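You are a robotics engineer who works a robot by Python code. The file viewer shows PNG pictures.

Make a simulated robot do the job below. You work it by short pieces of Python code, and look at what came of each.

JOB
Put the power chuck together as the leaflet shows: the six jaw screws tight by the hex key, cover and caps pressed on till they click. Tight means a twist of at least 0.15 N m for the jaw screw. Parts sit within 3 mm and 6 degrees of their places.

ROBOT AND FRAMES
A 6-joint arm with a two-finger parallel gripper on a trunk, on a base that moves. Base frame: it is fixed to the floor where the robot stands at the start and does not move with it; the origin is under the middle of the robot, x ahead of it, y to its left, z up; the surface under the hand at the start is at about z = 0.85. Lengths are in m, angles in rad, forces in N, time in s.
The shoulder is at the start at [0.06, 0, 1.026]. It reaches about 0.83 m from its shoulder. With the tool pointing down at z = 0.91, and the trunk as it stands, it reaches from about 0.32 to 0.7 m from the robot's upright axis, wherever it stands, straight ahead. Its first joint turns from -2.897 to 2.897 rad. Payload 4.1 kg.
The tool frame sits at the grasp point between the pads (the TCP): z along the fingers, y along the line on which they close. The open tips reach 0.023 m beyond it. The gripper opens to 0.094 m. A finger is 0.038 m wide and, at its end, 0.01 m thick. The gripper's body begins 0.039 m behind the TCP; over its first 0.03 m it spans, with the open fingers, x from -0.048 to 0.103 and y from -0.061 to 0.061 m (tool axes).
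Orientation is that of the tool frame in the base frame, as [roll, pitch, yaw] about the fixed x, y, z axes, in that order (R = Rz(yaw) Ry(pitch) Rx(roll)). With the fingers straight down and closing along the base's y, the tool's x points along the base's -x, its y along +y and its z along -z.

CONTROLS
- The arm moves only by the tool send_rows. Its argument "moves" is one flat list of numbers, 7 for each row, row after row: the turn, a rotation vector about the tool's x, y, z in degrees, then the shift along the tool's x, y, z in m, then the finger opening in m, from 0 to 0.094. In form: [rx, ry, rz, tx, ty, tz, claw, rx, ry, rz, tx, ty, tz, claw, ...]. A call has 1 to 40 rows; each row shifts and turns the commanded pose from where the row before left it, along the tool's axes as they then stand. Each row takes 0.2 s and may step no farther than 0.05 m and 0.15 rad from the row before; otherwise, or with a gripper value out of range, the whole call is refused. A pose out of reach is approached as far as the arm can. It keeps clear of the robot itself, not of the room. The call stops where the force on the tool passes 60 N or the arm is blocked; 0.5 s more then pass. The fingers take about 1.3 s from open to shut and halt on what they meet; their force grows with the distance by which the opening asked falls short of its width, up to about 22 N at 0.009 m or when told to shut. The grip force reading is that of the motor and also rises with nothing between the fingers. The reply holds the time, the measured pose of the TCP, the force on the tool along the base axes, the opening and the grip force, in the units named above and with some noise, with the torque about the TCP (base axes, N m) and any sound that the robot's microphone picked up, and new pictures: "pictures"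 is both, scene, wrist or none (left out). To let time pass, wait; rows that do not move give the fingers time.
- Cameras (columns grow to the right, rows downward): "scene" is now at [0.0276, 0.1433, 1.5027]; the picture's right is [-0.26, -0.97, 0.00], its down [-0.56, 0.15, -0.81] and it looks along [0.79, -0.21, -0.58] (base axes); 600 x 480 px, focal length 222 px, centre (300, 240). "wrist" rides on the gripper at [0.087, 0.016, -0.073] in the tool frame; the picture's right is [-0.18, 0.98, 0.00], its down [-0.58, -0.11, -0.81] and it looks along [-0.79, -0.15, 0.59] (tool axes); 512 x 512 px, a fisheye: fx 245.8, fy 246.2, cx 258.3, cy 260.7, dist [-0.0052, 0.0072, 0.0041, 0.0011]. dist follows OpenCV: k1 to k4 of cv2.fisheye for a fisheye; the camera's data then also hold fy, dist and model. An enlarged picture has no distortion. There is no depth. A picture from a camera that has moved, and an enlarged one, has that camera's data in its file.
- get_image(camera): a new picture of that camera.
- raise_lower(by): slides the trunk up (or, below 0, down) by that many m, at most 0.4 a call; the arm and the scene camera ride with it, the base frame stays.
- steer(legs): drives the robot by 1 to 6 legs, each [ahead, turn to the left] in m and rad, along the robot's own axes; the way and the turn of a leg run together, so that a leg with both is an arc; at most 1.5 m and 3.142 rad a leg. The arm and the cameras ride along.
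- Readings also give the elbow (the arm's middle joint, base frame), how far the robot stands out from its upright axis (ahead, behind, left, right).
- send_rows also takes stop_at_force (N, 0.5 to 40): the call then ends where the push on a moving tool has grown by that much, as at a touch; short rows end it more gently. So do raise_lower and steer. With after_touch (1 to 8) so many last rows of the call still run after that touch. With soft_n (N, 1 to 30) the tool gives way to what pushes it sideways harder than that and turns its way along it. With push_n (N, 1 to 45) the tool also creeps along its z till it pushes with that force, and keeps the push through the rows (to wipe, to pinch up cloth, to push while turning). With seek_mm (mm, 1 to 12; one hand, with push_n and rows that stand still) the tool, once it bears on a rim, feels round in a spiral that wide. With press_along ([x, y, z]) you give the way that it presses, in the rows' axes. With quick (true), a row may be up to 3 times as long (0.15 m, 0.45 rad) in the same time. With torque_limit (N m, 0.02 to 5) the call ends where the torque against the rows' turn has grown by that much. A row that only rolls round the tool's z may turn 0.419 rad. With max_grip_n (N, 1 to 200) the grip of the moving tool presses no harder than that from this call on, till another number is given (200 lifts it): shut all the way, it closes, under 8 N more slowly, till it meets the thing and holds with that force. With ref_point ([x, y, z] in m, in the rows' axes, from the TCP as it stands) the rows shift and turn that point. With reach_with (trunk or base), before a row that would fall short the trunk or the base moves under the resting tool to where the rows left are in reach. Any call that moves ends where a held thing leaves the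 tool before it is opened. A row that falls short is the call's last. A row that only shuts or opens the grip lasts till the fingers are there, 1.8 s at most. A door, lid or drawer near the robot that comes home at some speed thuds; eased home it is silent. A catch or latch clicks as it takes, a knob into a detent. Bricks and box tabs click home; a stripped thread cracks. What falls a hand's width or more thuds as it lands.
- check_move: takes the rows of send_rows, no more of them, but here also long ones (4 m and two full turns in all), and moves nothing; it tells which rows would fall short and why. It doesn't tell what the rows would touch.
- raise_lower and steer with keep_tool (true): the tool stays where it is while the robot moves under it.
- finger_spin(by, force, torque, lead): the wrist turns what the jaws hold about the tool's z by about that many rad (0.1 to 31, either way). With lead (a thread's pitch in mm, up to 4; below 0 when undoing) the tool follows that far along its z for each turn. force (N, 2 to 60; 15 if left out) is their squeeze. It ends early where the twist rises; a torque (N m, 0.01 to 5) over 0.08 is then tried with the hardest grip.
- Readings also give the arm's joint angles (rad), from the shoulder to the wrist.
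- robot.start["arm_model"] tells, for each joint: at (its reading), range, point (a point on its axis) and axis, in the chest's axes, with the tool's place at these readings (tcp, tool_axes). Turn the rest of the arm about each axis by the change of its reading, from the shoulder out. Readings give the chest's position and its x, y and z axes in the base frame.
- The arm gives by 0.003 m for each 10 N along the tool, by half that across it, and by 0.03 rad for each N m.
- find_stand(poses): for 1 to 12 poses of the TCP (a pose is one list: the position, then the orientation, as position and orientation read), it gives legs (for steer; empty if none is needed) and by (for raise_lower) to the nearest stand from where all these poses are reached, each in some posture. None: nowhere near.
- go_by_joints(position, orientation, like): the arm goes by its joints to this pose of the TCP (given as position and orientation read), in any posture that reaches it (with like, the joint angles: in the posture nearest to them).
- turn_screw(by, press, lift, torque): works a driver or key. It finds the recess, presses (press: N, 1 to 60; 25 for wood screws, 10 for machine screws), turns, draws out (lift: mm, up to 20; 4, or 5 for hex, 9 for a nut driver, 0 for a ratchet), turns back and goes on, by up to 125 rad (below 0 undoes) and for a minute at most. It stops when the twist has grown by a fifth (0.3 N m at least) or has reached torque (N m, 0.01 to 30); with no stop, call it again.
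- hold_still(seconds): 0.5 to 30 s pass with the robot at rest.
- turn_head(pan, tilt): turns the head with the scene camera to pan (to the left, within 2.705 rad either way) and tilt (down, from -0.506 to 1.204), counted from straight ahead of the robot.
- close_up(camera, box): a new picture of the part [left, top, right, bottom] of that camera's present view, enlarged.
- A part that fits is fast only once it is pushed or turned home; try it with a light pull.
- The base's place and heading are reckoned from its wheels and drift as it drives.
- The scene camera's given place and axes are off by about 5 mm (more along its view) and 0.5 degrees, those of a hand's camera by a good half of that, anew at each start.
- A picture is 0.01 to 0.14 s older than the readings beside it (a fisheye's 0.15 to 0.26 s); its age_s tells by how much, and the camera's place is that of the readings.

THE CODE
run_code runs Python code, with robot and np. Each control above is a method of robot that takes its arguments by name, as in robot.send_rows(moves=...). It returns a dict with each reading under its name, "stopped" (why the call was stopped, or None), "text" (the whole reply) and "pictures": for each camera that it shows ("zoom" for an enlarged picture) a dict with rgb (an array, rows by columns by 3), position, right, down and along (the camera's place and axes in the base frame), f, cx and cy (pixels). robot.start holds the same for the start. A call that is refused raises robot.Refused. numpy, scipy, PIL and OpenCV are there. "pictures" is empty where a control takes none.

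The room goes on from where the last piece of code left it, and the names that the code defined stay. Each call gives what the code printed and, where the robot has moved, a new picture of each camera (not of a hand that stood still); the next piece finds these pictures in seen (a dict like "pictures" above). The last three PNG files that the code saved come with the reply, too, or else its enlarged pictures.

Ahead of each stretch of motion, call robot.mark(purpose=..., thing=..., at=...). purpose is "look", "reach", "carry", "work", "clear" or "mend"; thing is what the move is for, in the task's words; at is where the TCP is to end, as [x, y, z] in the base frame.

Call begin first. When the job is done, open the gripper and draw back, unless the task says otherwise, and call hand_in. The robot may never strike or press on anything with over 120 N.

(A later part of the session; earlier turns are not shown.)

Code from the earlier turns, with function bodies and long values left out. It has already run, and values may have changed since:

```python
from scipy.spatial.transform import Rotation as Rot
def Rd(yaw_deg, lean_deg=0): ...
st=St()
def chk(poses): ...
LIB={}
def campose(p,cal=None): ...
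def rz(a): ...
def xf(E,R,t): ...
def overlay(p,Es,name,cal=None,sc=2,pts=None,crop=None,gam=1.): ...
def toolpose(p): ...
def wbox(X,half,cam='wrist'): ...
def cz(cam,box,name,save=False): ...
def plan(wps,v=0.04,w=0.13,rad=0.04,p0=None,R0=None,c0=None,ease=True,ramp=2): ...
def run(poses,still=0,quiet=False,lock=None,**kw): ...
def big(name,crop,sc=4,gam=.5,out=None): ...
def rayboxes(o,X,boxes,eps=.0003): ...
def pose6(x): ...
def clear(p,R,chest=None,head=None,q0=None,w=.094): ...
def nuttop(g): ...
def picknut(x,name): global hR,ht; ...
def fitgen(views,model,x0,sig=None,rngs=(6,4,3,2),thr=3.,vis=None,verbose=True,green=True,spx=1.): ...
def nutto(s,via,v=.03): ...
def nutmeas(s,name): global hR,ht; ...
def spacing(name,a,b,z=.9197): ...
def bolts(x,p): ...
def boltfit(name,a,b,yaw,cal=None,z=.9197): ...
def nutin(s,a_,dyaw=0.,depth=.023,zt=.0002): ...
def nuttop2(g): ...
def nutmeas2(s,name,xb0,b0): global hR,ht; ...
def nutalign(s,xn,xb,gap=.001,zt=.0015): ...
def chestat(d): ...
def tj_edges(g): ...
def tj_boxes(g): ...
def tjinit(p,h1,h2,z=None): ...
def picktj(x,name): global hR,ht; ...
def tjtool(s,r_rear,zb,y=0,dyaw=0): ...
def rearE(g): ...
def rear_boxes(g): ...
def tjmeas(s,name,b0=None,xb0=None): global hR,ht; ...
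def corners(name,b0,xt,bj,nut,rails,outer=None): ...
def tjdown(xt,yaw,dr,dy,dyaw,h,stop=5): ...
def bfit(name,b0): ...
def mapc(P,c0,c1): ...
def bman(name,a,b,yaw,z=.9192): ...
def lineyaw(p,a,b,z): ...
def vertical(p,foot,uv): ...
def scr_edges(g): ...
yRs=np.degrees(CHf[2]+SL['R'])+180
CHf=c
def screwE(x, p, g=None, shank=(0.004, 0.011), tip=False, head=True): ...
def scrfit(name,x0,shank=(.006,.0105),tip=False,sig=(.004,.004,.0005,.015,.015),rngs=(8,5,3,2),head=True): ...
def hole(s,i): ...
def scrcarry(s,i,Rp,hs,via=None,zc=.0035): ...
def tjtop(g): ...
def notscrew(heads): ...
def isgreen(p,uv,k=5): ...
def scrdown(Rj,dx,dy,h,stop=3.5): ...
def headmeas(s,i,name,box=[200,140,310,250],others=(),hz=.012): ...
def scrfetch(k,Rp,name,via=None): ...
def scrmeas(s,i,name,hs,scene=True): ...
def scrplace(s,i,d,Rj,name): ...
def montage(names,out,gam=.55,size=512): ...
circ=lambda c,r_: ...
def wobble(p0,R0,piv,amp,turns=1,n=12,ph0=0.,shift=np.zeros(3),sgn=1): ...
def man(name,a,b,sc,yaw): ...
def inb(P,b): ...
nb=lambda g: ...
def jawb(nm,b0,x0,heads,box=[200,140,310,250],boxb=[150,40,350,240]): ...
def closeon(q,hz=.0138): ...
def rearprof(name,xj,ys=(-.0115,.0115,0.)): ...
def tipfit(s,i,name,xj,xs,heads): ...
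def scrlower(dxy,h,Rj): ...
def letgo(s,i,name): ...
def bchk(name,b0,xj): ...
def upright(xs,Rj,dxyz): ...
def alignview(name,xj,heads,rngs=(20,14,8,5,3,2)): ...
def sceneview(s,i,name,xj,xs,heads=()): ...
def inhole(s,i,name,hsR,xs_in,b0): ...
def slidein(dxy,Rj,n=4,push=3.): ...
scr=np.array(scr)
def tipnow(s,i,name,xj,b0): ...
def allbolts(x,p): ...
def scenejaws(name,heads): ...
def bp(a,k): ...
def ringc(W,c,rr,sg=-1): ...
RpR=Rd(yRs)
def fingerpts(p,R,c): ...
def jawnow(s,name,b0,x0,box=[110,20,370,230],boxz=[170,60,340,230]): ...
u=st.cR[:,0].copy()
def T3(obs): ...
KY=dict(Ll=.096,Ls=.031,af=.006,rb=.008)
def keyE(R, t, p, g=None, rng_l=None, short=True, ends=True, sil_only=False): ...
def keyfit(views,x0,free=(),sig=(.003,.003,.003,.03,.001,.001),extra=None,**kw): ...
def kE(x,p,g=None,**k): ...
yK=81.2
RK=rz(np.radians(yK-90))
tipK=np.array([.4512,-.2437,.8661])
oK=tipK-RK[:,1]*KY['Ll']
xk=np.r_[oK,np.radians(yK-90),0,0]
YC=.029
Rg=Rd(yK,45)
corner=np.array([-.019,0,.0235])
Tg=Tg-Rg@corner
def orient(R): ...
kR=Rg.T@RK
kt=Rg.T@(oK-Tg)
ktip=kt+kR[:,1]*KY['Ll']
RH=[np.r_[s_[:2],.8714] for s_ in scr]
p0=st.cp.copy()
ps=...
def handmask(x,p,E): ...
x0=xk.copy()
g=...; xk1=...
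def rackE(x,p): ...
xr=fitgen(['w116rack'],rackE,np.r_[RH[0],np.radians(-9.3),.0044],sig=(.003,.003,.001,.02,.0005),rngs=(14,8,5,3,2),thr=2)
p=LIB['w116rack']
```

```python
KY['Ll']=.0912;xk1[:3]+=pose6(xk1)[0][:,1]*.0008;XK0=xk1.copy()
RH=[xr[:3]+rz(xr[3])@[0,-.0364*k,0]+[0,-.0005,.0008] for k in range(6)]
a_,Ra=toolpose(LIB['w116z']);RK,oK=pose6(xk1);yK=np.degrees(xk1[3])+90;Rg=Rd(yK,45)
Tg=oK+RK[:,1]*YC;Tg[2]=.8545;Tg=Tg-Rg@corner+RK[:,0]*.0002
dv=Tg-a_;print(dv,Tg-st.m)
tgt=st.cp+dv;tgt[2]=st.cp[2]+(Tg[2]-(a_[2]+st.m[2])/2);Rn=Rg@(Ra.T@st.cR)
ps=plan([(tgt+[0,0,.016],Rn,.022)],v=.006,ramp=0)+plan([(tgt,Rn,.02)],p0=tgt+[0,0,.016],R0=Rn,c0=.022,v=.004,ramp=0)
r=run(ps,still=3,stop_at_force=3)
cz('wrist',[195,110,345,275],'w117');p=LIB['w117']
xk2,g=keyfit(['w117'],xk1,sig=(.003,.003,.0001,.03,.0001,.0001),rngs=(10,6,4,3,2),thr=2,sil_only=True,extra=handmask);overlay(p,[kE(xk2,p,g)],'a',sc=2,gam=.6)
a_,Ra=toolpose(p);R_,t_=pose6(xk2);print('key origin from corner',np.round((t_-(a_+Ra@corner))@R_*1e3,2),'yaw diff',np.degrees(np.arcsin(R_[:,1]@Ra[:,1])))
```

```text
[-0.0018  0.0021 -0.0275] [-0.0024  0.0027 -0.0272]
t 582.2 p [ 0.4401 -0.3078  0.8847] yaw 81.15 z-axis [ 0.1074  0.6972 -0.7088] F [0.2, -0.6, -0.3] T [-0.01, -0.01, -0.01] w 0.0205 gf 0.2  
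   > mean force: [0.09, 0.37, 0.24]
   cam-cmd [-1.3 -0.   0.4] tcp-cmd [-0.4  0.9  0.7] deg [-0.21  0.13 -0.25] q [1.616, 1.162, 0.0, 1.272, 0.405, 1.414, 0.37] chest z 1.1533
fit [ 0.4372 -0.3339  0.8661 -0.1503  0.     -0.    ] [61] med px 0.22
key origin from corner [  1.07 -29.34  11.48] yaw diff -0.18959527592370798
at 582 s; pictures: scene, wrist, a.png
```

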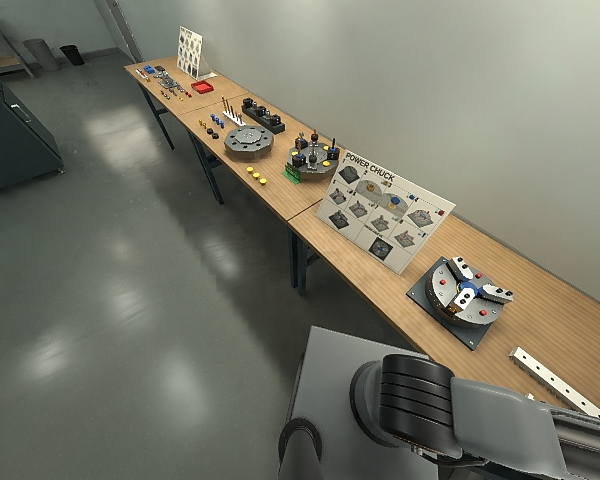

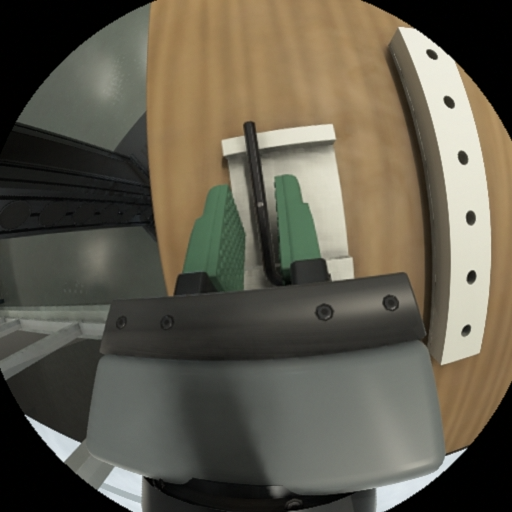

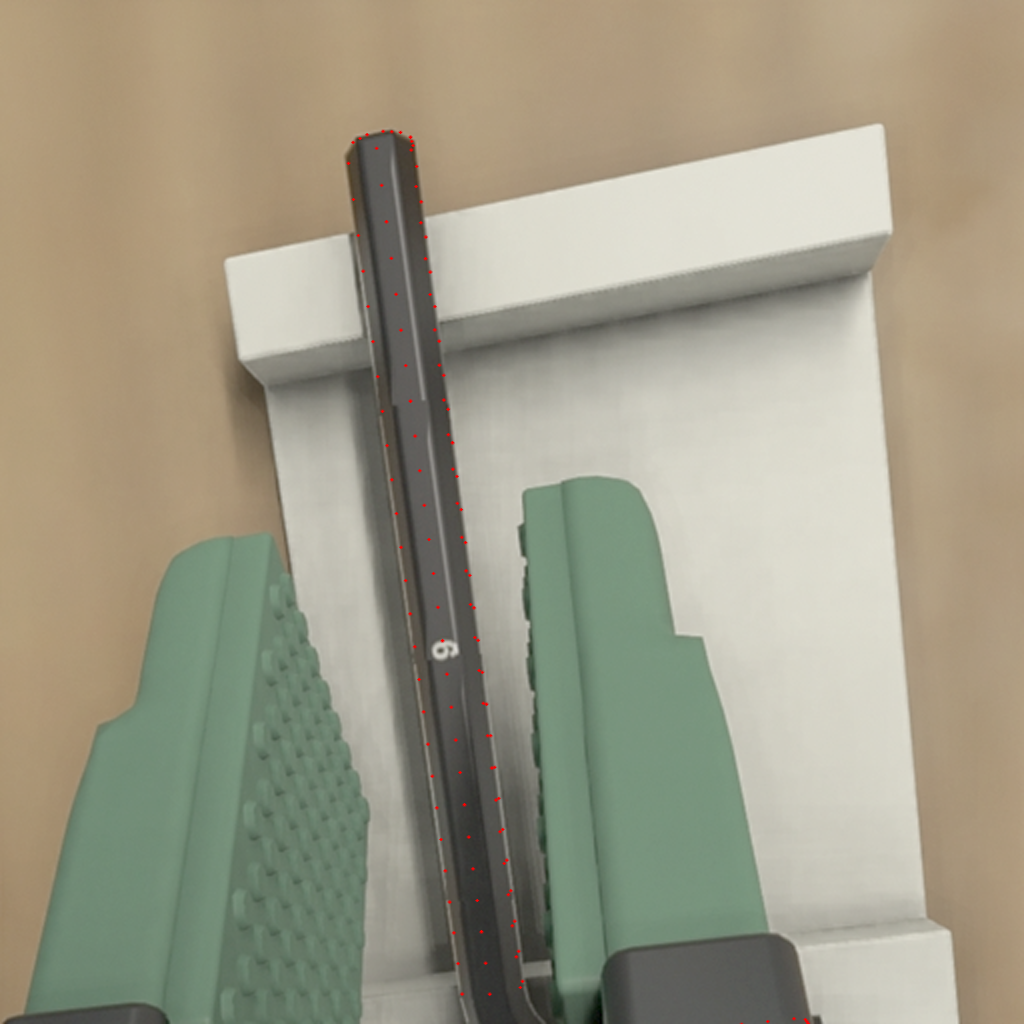

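```python
a=st.cp+st.cR[:,1]*.0006
r=run([(a,st.cR,.014),(a,st.cR,0.)],still=1);st.claw=0.
cz('wrist',[195,110,345,275],'w118');p=LIB['w118']
xk3,g=keyfit(['w118'],xk2,sig=(.003,.003,.0001,.03,.0001,.0001),rngs=(10,6,4,3,2),thr=2,sil_only=True,extra=handmask);overlay(p,[kE(xk3,p,g)],'a',sc=2,gam=.6)
a_,Ra=toolpose(p);R_,t_=pose6(xk3);kR=Ra.T@R_;kt=Ra.T@(t_-a_);ktip=kt+kR[:,1]*KY['Ll'];print('tip in tool',ktip,Rot.from_matrix(Rd(0,45)@kR).as_euler('xyz',degrees=True))
PICK=(st.cp.copy(),st.cR.copy(),kR.copy(),kt.copy(),xk3.copy())
HI=3;R2=Rd(yK,-45);R2=Rot.align_vectors([[0,0,-1.]],[R2@kR[:,1]])[0].as_matrix()@R2;T2=RH[HI]+[0,0,.006]-R2@ktip;p0=st.cp.copy()
ps=plan([(p0+[0,0,.02],)],v=.008,ramp=1)[:-1]
ps+=plan([(p0+[0,0,.04],Rd(yK,40)),(p0*.5+T2*.5+[0,0,.045],Rd(yK,0)),(T2+[0,0,.014],R2),(T2,R2)],p0=ps[-1][0],v=.018,w=.10,rad=.02,ramp=1)
tips=np.array([p+R@ktip for p,R,c_ in ps]);print(len(ps),np.round(tips[::3],3).tolist());chk(ps)
```

```text
t 583.6 p [ 0.4407 -0.3079  0.8847] yaw 81.21 z-axis [ 0.1072  0.6989 -0.7072] F [-0.5, -0.5, 0.9] T [-0.03, 0.0, -0.03] w 0.0061 gf 22.1  
   > mean force: [-0.14, 0.04, 0.32]
   cam-cmd [-1.3 -0.1 -0.2] tcp-cmd [-0.2  1.7  1.3] deg [-0.08  0.09 -0.2 ] q [1.616, 1.162, 0.0, 1.274, 0.405, 1.414, 0.37] chest z 1.1533
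fit [ 0.4363 -0.3336  0.8661 -0.1563  0.     -0.    ] [34] med px 0.23
tip in tool [ 0.0329 -0.0001  0.0592] [  0.0043  -0.0308 -90.2021]
21 [[0.45, -0.243, 0.87], [0.45, -0.244, 0.89], [0.469, -0.252, 0.898], [0.494, -0.266, 0.897], [0.516, -0.283, 0.895], [0.538, -0.302, 0.89], [0.562, -0.322, 0.888]]
every row is in reach
at 584 s; pictures: scene, wrist, a.png
```

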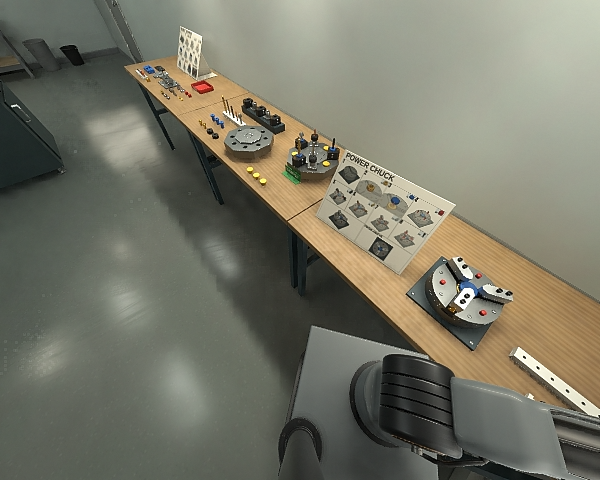

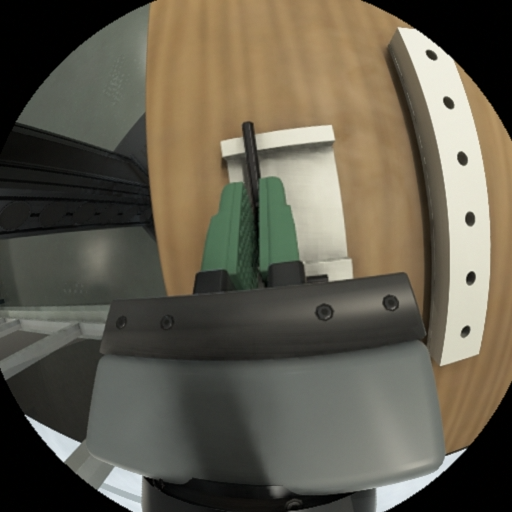

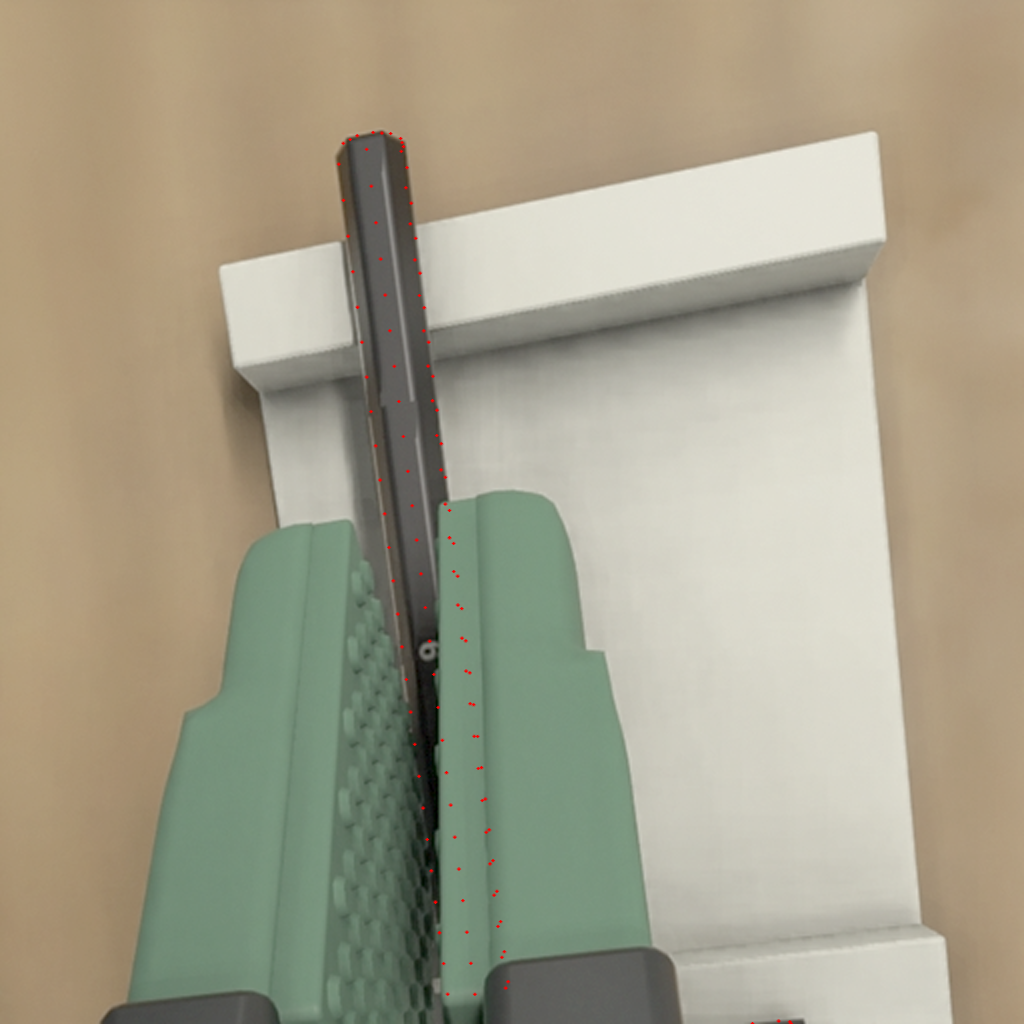

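```python
robot.mark(purpose='carry',thing='hex key',at=list(T2-[0,0,.023]))
r=run(ps,still=3)
cz('wrist',[195,80,325,210],'w119');p=LIB['w119'];a_,Ra=toolpose(p)
def keyheld(p):
    a_,Ra=toolpose(p);R_=Ra@kR;t_=a_+Ra@kt;e=Rot.from_matrix(R_).as_euler('xyz');return np.r_[t_,e[2],e[0],e[1]]
xr[:3]=RH[0];overlay(p,[kE(keyheld(p),p),rackE(xr,p)],'a',sc=2,gam=.6)
cz('scene',wbox(RH[HI]+[0,0,.02],30,'scene'),'s31');big('s31',(0,0,600,480),2,.7,out='b')
```

```text
t 588.5 p [ 0.5674 -0.3075  0.9424] yaw 81.71 z-axis [-0.1058 -0.6987 -0.7075] F [-0.5, -0.9, 0.3] T [-0.01, -0.01, 0.01] w 0.0063 gf 22.4  
   > mean force: [0.17, -0.44, -0.47]
   cam-cmd [ 0.5  2.4 -1.1] tcp-cmd [0.3 2.4 0.3] deg [ 0.03 -0.05  0.1 ] q [1.044, 0.838, 0.0, 1.745, -1.372, 0.719, 2.314] chest z 1.1533
at 589 s; pictures: scene, wrist, a.png, b.png
```

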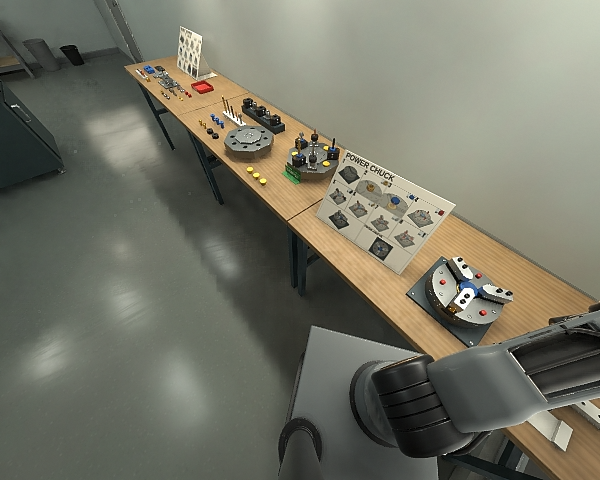

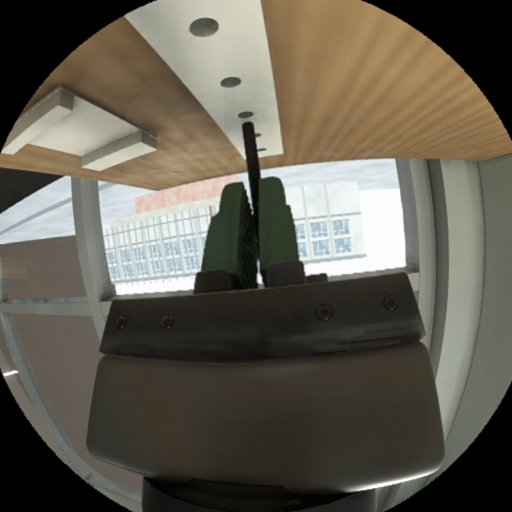

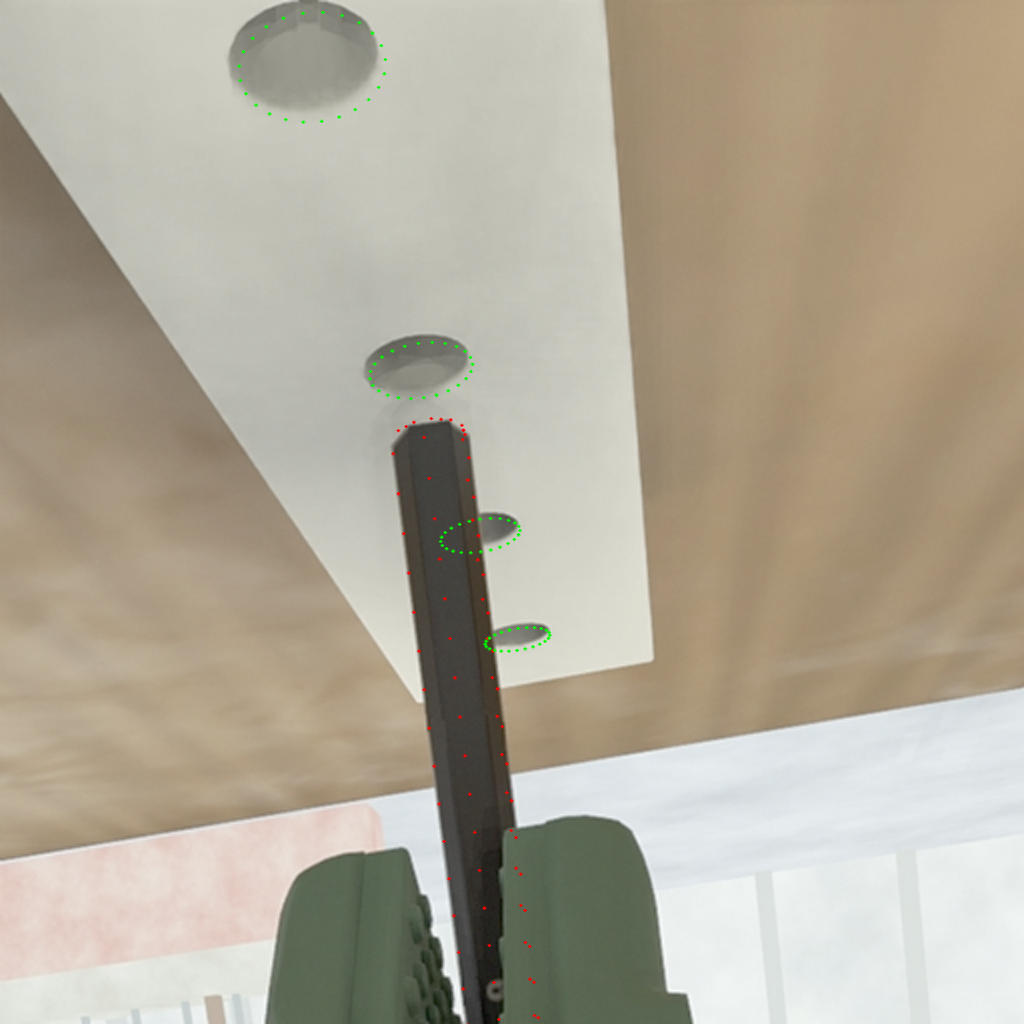

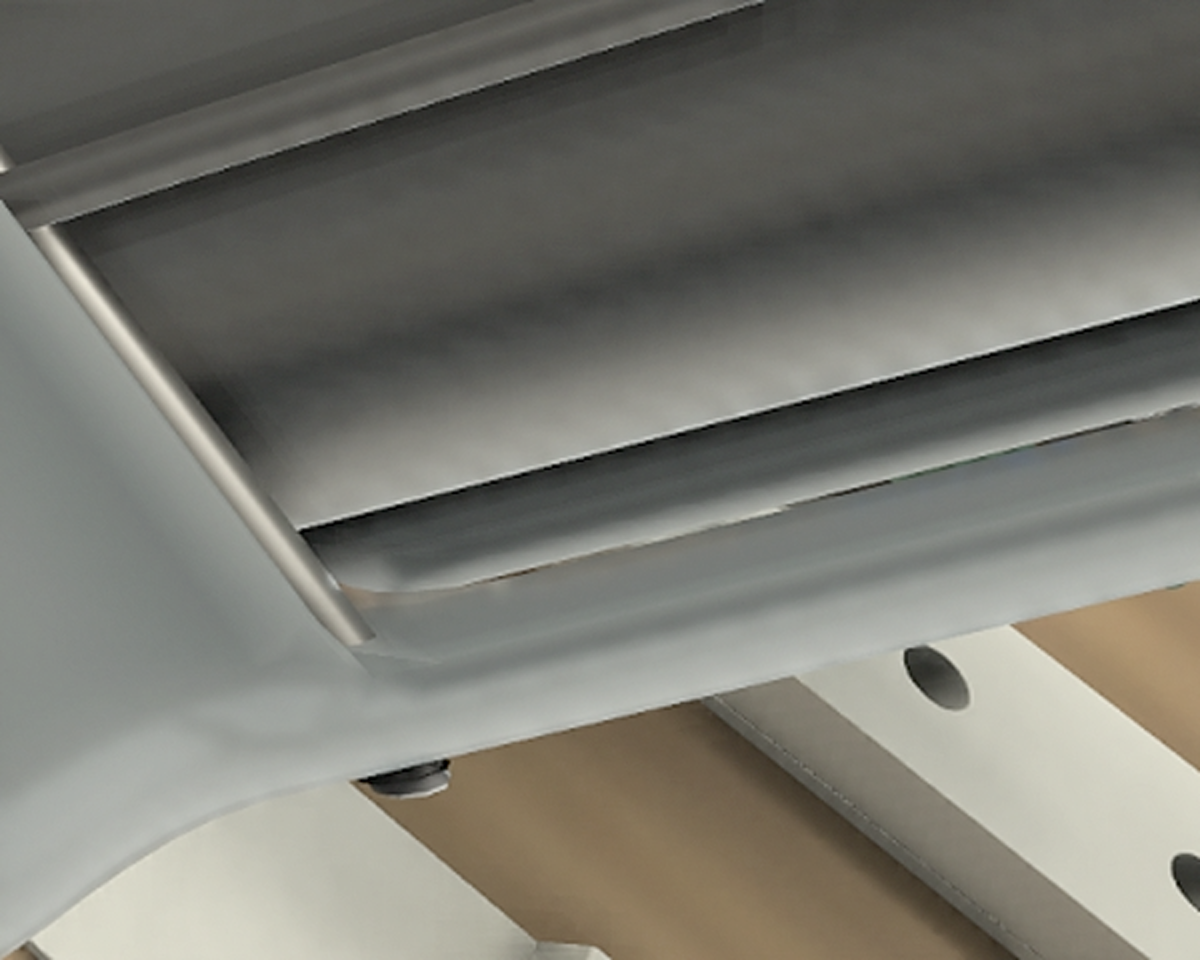

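```python
cz('wrist',[160,5,320,165],'w119b')
def notkey(xkey):
    def f(x,p,E):
        R_,t_=pose6(xkey);o=campose(p)[0];return ~rayboxes((o-t_)@R_,(E[:,:3]-t_)@R_,[([-.0042,-.004,-.0045],[.0042,KY['Ll']+.001,.0045]),([-.004,-.0042,-.0045],[KY['Ls']+.001,.0042,.0045])])
    return f
def rackfit(views,xkey):
    return fitgen(views,rackE,xr,sig=(.003,.003,.003,.01,.00005),rngs=(10,6,4,3,2),thr=1.5,vis=notkey(xkey))
p=LIB['w119'];xh=keyheld(p);xr2=rackfit(['w119','w119b'],xh)
R_,t_=pose6(xh);tip=t_+R_[:,1]*KY['Ll'];H_=xr2[:3]+rz(xr2[3])@[0,-.0364*HI,0];print('tip-hole',np.round((tip-H_)*1e3,2),'axis',R_[:,1],campose(p)[0]-campose(LIB['w119b'])[0])
p=LIB['w119b'];overlay(p,[kE(xh,p),rackE(xr2,p)],'a',sc=2,gam=.6)
```

```text
fit [ 0.5798 -0.2187  0.8708 -0.1466  0.0044] [68, 96] med px 0.25
tip-hole [0.6  0.95 6.36] axis [ 0.0008  0.0006 -1.    ] [0. 0. 0.]
at 589 s; pictures: a.png
```

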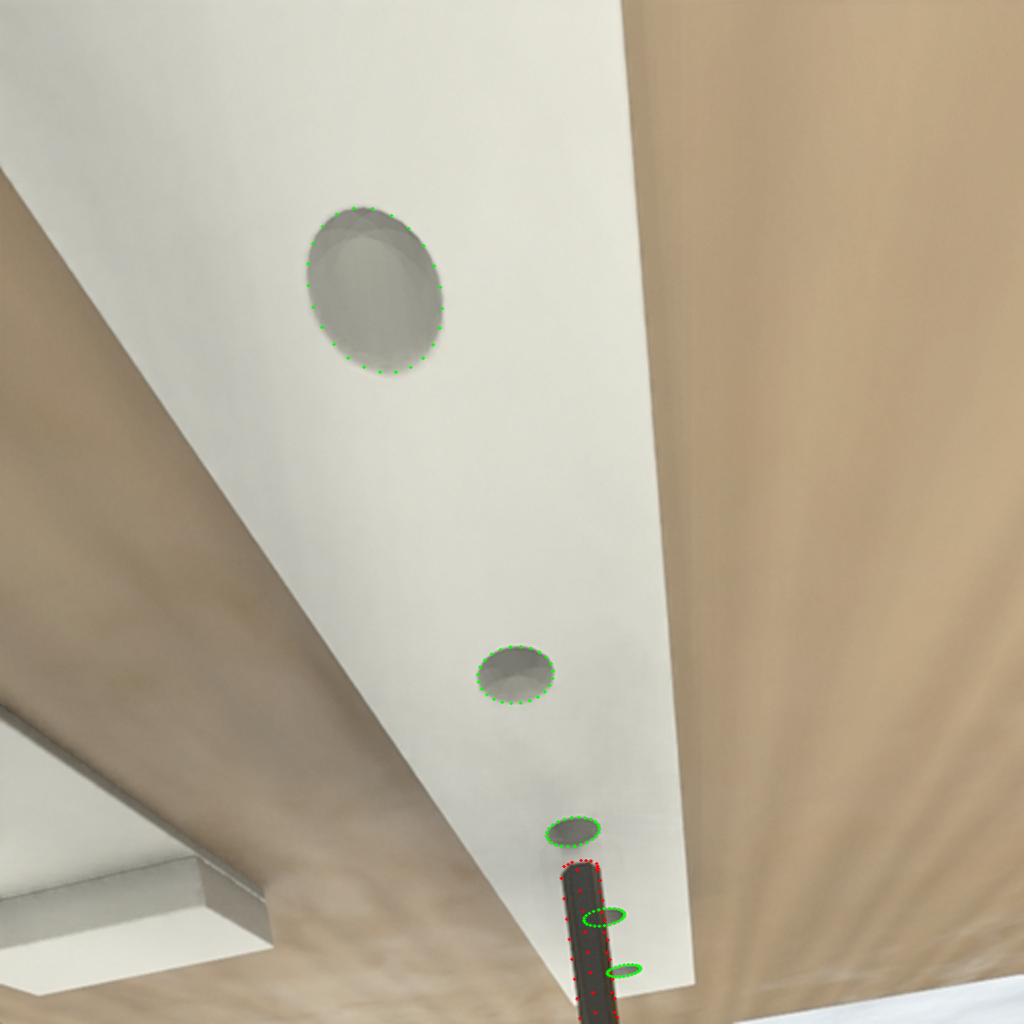

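```python
a=st.cp+[-.0005,-.0007,0];m0=st.m.copy()
ps=[(a+[0,0,-.002],st.cR,0.)]+plan([(a+[0,0,-.009],)],p0=a+[0,0,-.002],v=.0018,ramp=0)
ps+=plan([(a+[0,0,-.021],)],p0=ps[-1][0],v=.004,ramp=0);ps+=plan([(a+[0,0,-.026],)],p0=ps[-1][0],v=.0013,ramp=0)
r=run(ps,stop_at_force=2.5);print('depth',m0[2]-st.m[2]-.0064)
r=robot.hold_still(seconds=.5);print(r['mean force'])
cz('wrist',[195,80,325,210],'w120');p=LIB['w120'];overlay(p,[kE(keyheld(p),p),rackE(xr2,p)],'a',sc=2,gam=.6)
```

```text
t 590.0 p [ 0.5669 -0.3082  0.937 ] yaw 81.74 z-axis [-0.1052 -0.6986 -0.7078] F [1.0, -0.8, 0.9] T [-0.02, -0.02, -0.03] w 0.0063 gf 21.4 STOP: stopped in row 5: the force on the tool changed by as much as was asked; the commanded pose now lies on the row's line, as far along as the tool got
   cam-cmd [-0.2  0.9 20. ] tcp-cmd [-0.7  0.6 21.2] deg [ 0.04 -0.05  0.11] q [1.045, 0.852, 0.0, 1.742, -1.384, 0.716, 2.328] chest z 1.1533
depth -0.0011789512333098386
[0.46, -0.1, 0.35]
at 591 s; pictures: scene, wrist, a.png
```

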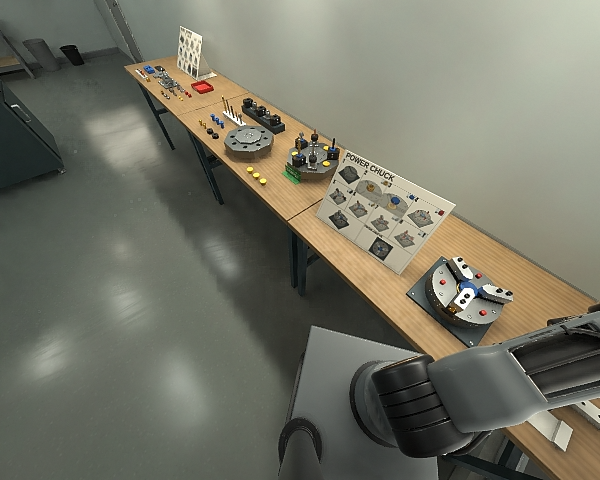

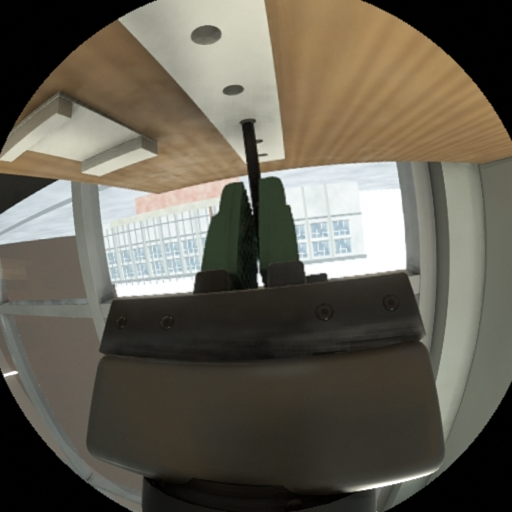

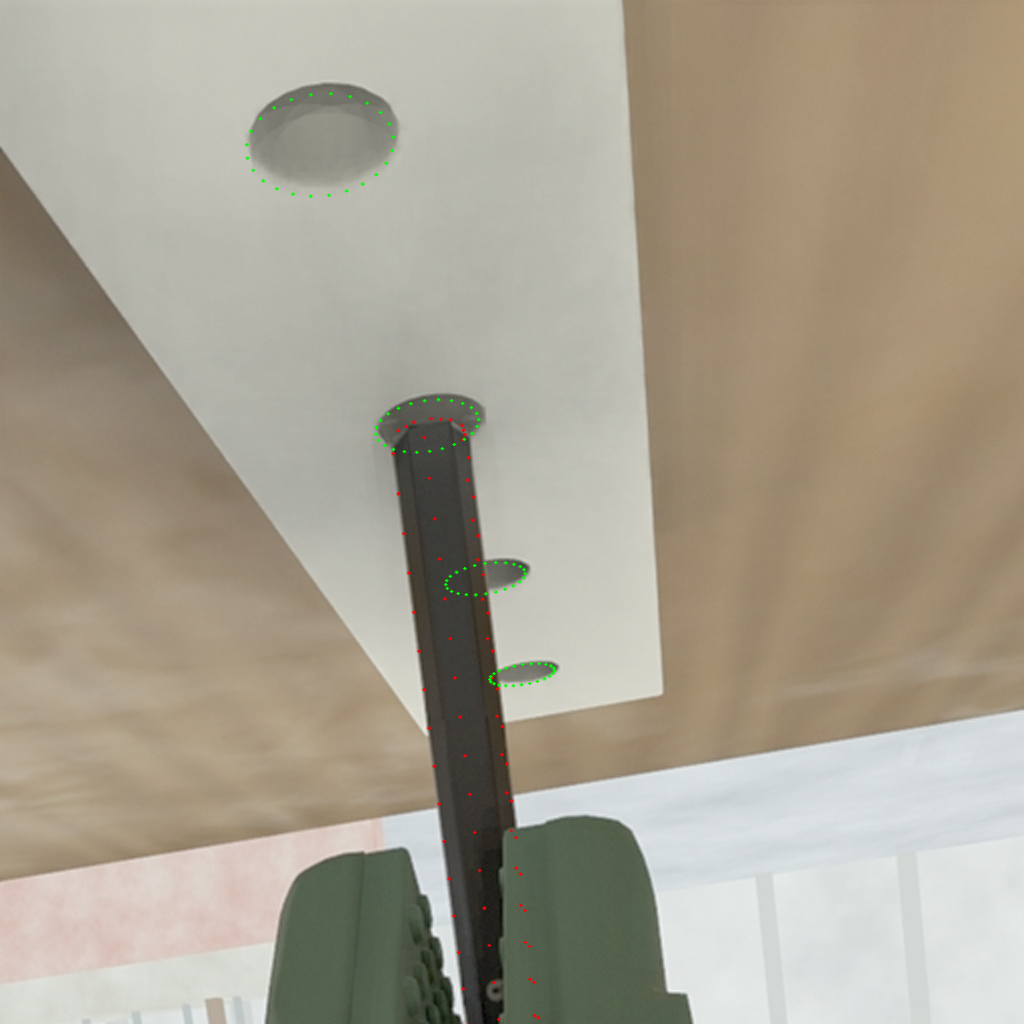

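```python
ua=np.array([np.cos(np.radians(yK)),np.sin(np.radians(yK)),0]);m0=st.m.copy();a=st.cp+ua*.0021
ps=[(st.cp+ua*.001+[0,0,.0012],st.cR,0.),(a+[0,0,.001],st.cR,0.)]+plan([(a+[0,0,-.003],)],p0=a+[0,0,.001],v=.0014,ramp=0)
ps+=plan([(a+[0,0,-.015],)],p0=ps[-1][0],v=.004,ramp=0);ps+=plan([(a+[0,0,-.0205],)],p0=ps[-1][0],v=.0013,ramp=0)
r=run(ps,stop_at_force=2.5);print('depth',m0[2]-st.m[2])
r=robot.hold_still(seconds=.5);print(r['mean force'])
cz('wrist',[195,80,325,210],'w121');p=LIB['w121'];overlay(p,[kE(keyheld(p),p),rackE(xr2,p)],'a',sc=2,gam=.6)
```

```text
t 593.8 p [ 0.5672 -0.3061  0.9189] yaw 81.60 z-axis [-0.1052 -0.6971 -0.7092] F [-0.4, 1.1, 0.7] T [0.0, -0.02, 0.01] w 0.0063 gf 21.6 STOP: stopped in row 13: the force on the tool changed by as much as was asked; the commanded pose now lies on the row's line, as far along as the tool got
   cam-cmd [-0.8 -0.9  2.7] tcp-cmd [-0.9 -1.5  2.2] deg [ 0.15 -0.13  0.03] q [1.044, 0.895, 0.0, 1.728, -1.415, 0.712, 2.374] chest z 1.1533
depth 0.018024450528622893
[0.48, 0.31, 0.46]
at 594 s; pictures: scene, wrist, a.png
```

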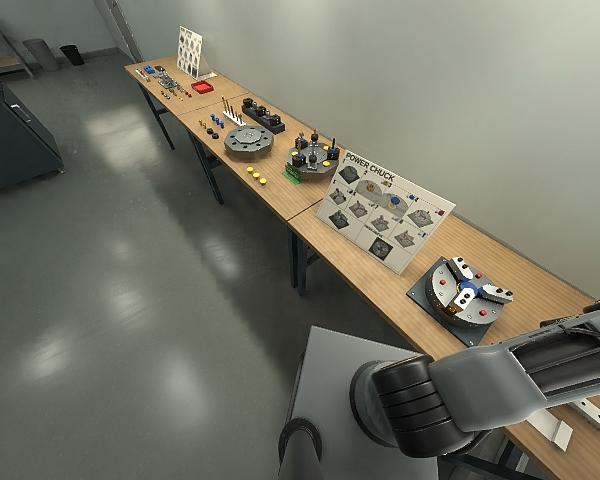

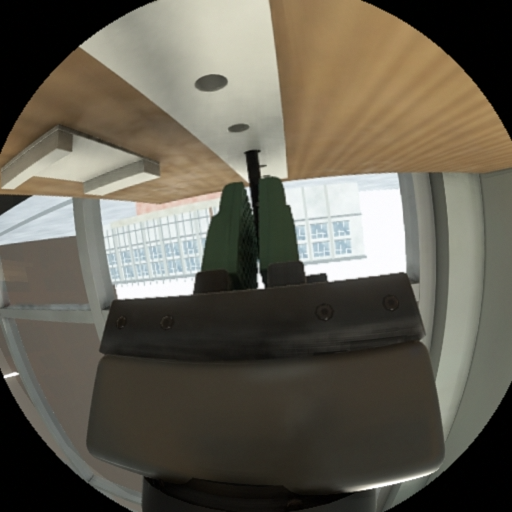

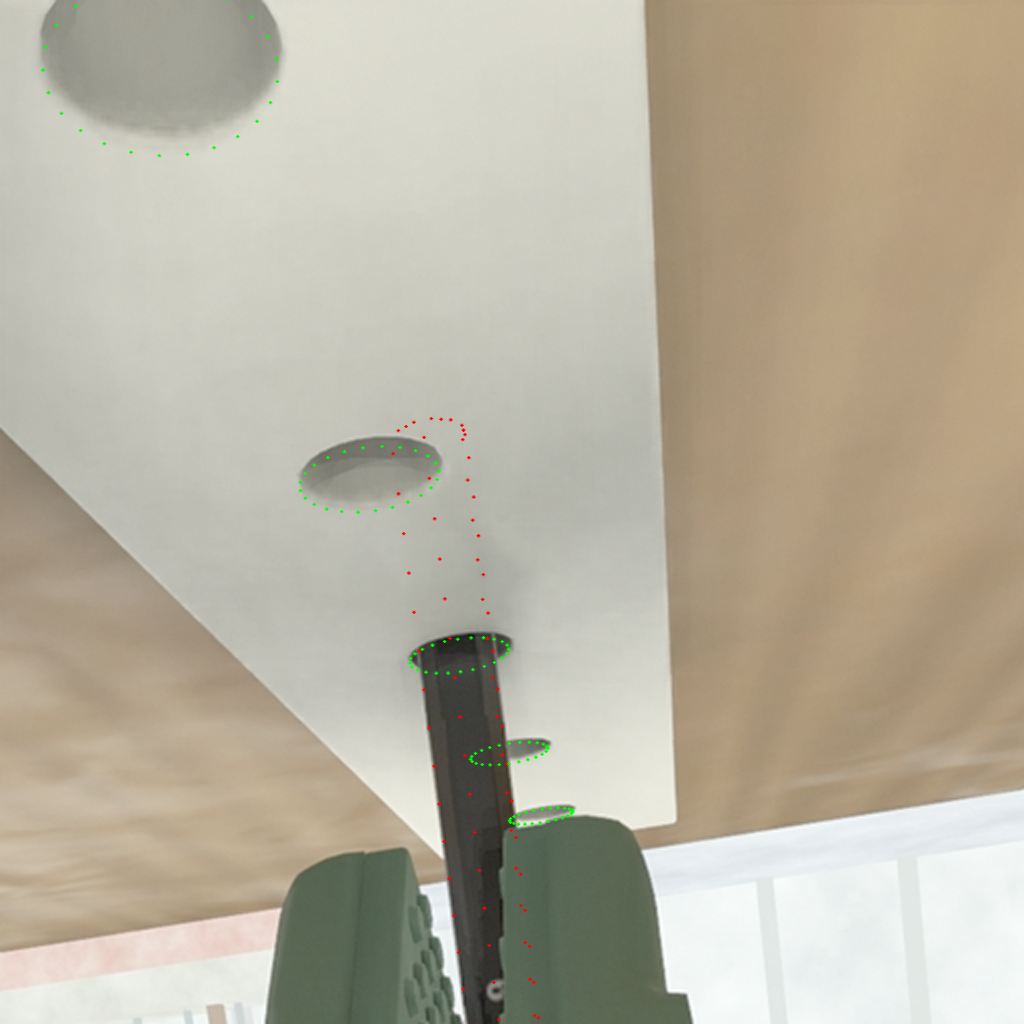

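```python
STAND_=(st.cp.copy(),st.cR.copy(),st.m.copy(),st.R.copy())
robot.mark(purpose='clear',thing='hex key',at=list(st.cp+ua*.02+[0,0,.03]))
r=run([(st.cp,st.cR,c_) for c_ in (.010,.014,.019,.025,.032,.04)],still=3)
cz('wrist',[195,130,345,290],'w122');p=LIB['w122'];overlay(p,[kE(keyheld(p),p),rackE(xr2,p)],'a',sc=2,gam=.6)
```

```text
t 597.5 p [ 0.5672 -0.3061  0.9189] yaw 81.77 z-axis [-0.1066 -0.6997 -0.7065] F [-0.4, -0.5, 0.0] T [0.0, 0.03, 0.06] w 0.0401 gf 0.1  
   > mean force: [-0.12, -0.04, 0.11]
   cam-cmd [-2.1 -1.  -0.2] tcp-cmd [-0.6  0.8 -0.2] deg [-0.05  0.04  0.07] q [1.044, 0.895, 0.0, 1.731, -1.419, 0.71, 2.377] chest z 1.1533
at 598 s; pictures: scene, wrist, a.png
```

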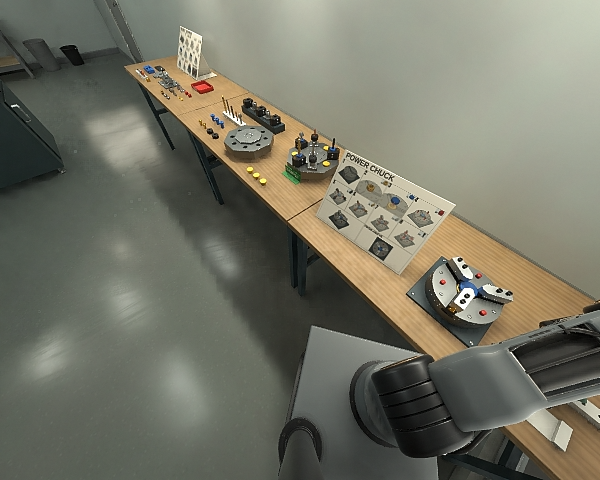

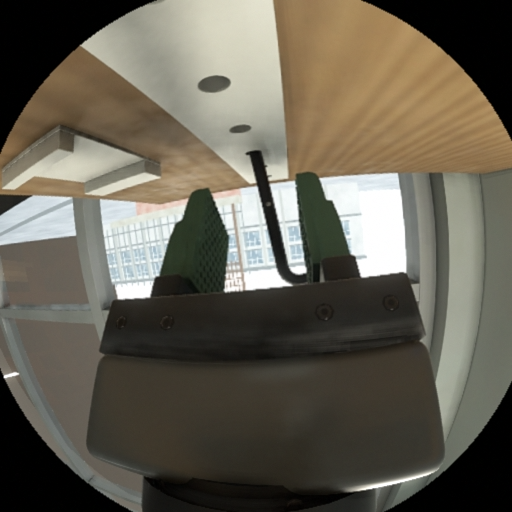

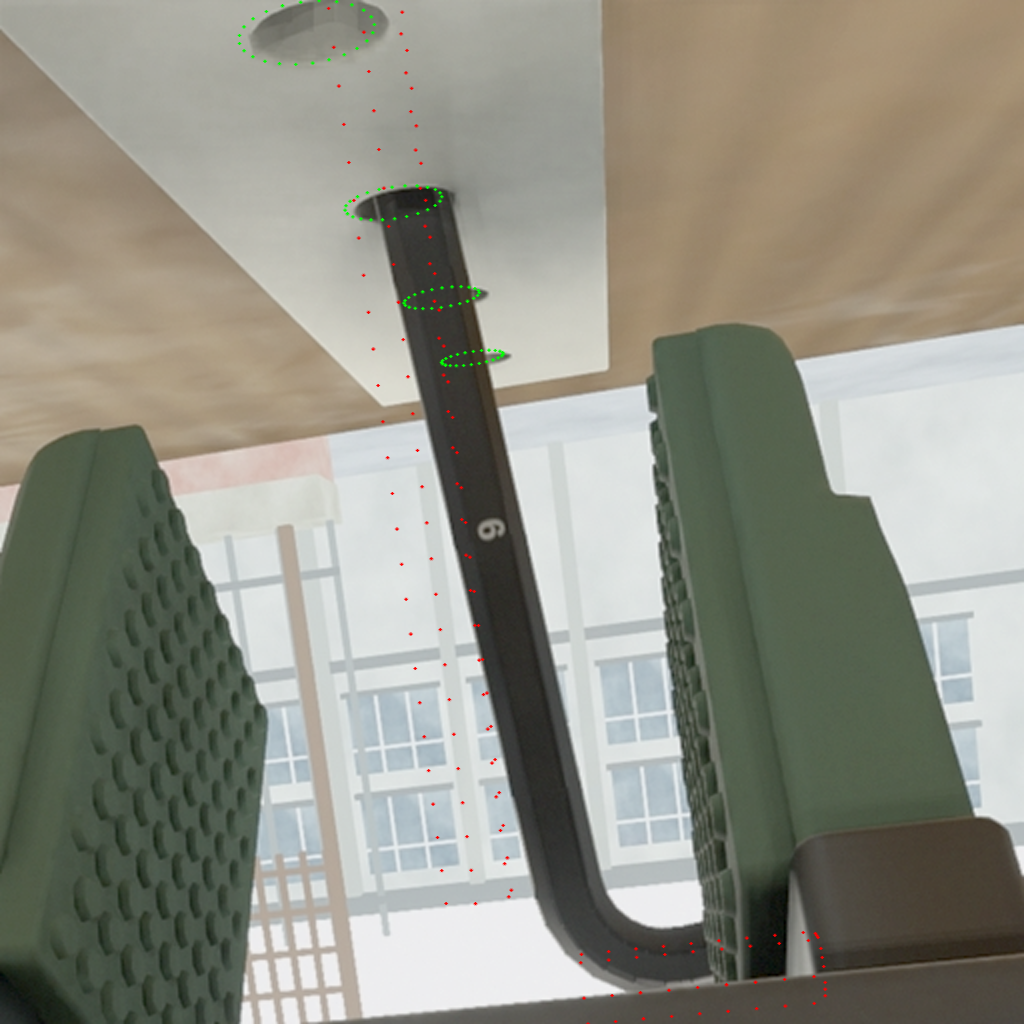

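```python
def kpose(x,R0):
    # x: tip position, rotation vector (base axes) on top of R0
    R_=Rot.from_rotvec(x[3:6]).as_matrix()@R0;return R_,x[:3]-R_[:,1]*KY['Ll']
def keyfit2(views,R0,tip0,sig,extra=None,rngs=(10,6,4,3,2),thr=2,verbose=True,**kk):
    mdl=lambda x,p:keyE(*kpose(x,R0),p,KY,**kk)
    vis=lambda x,p,E:(E[:,6]>0)&handmask(x,p,E)&(True if extra is None else extra(x,p,E))
    x=fitgen(views,mdl,np.r_[tip0,0,0,0],sig=sig,vis=vis,rngs=rngs,thr=thr,verbose=verbose);return kpose(x,R0)+(x[:3],)
def kE2(R_,t_,p,**k):
    E=keyE(R_,t_,p,KY,**k);return E[E[:,6]>0]
def k6(R_,t_):
    e=Rot.from_matrix(R_).as_euler('xyz');return np.r_[t_,e[2],e[0],e[1]]
cz('wrist',[160,45,320,205],'w122b');p=LIB['w122'];Rh,th=pose6(keyheld(p))
R0=Rot.from_rotvec(ua*np.radians(5.5)).as_matrix()@Rh;print(R0[:,1],Rh[:,0])
xr3=rackfit(['w122','w122b'],k6(R0,RH[HI]-[0,0,.018]-R0[:,1]*KY['Ll']));H_=xr3[:3]+rz(xr3[3])@[0,-.0364*HI,0]
Rk,tk,tip=keyfit2(['w122'],R0,H_-Rh[:,0]*.0008-[0,0,.0185],(.0008,.0008,.001,.03,.03,.05),rngs=(16,10,6,4,2),sil_only=True,extra=lambda x,p,E:E[:,2]>H_[2]+.003)
print('tip vs hole',np.round((tip-H_)*1e3,2),'axis',Rk[:,1],'short',Rk[:,0],'origin',tk,H_)
overlay(p,[kE2(Rk,tk,p),rackE(xr3,p)],'a',sc=2,gam=.6)
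cz('scene',wbox(RH[HI]+[0,0,.05],30,'scene'),'s32');q=LIB['s32'];overlay(q,[kE2(Rk,tk,q)],'b',sc=2,gam=.7)
```

```text
[-0.0952  0.0135 -0.9954] [ 0.9892 -0.1464 -0.0003]
fit [ 0.581  -0.2179  0.8714 -0.1474  0.0044] [43, 72] med px 0.25
fit [ 0.5641 -0.3254  0.8528 -0.0142  0.0117  0.0754] [41] med px 0.23
tip vs hole [ -0.85   0.5  -18.52] axis [-0.1071 -0.0083 -0.9942] short [ 0.9917 -0.0725 -0.1062] origin [ 0.5739 -0.3247  0.9435] [ 0.565  -0.3259  0.8714]
at 598 s; pictures: a.png, b.png
```

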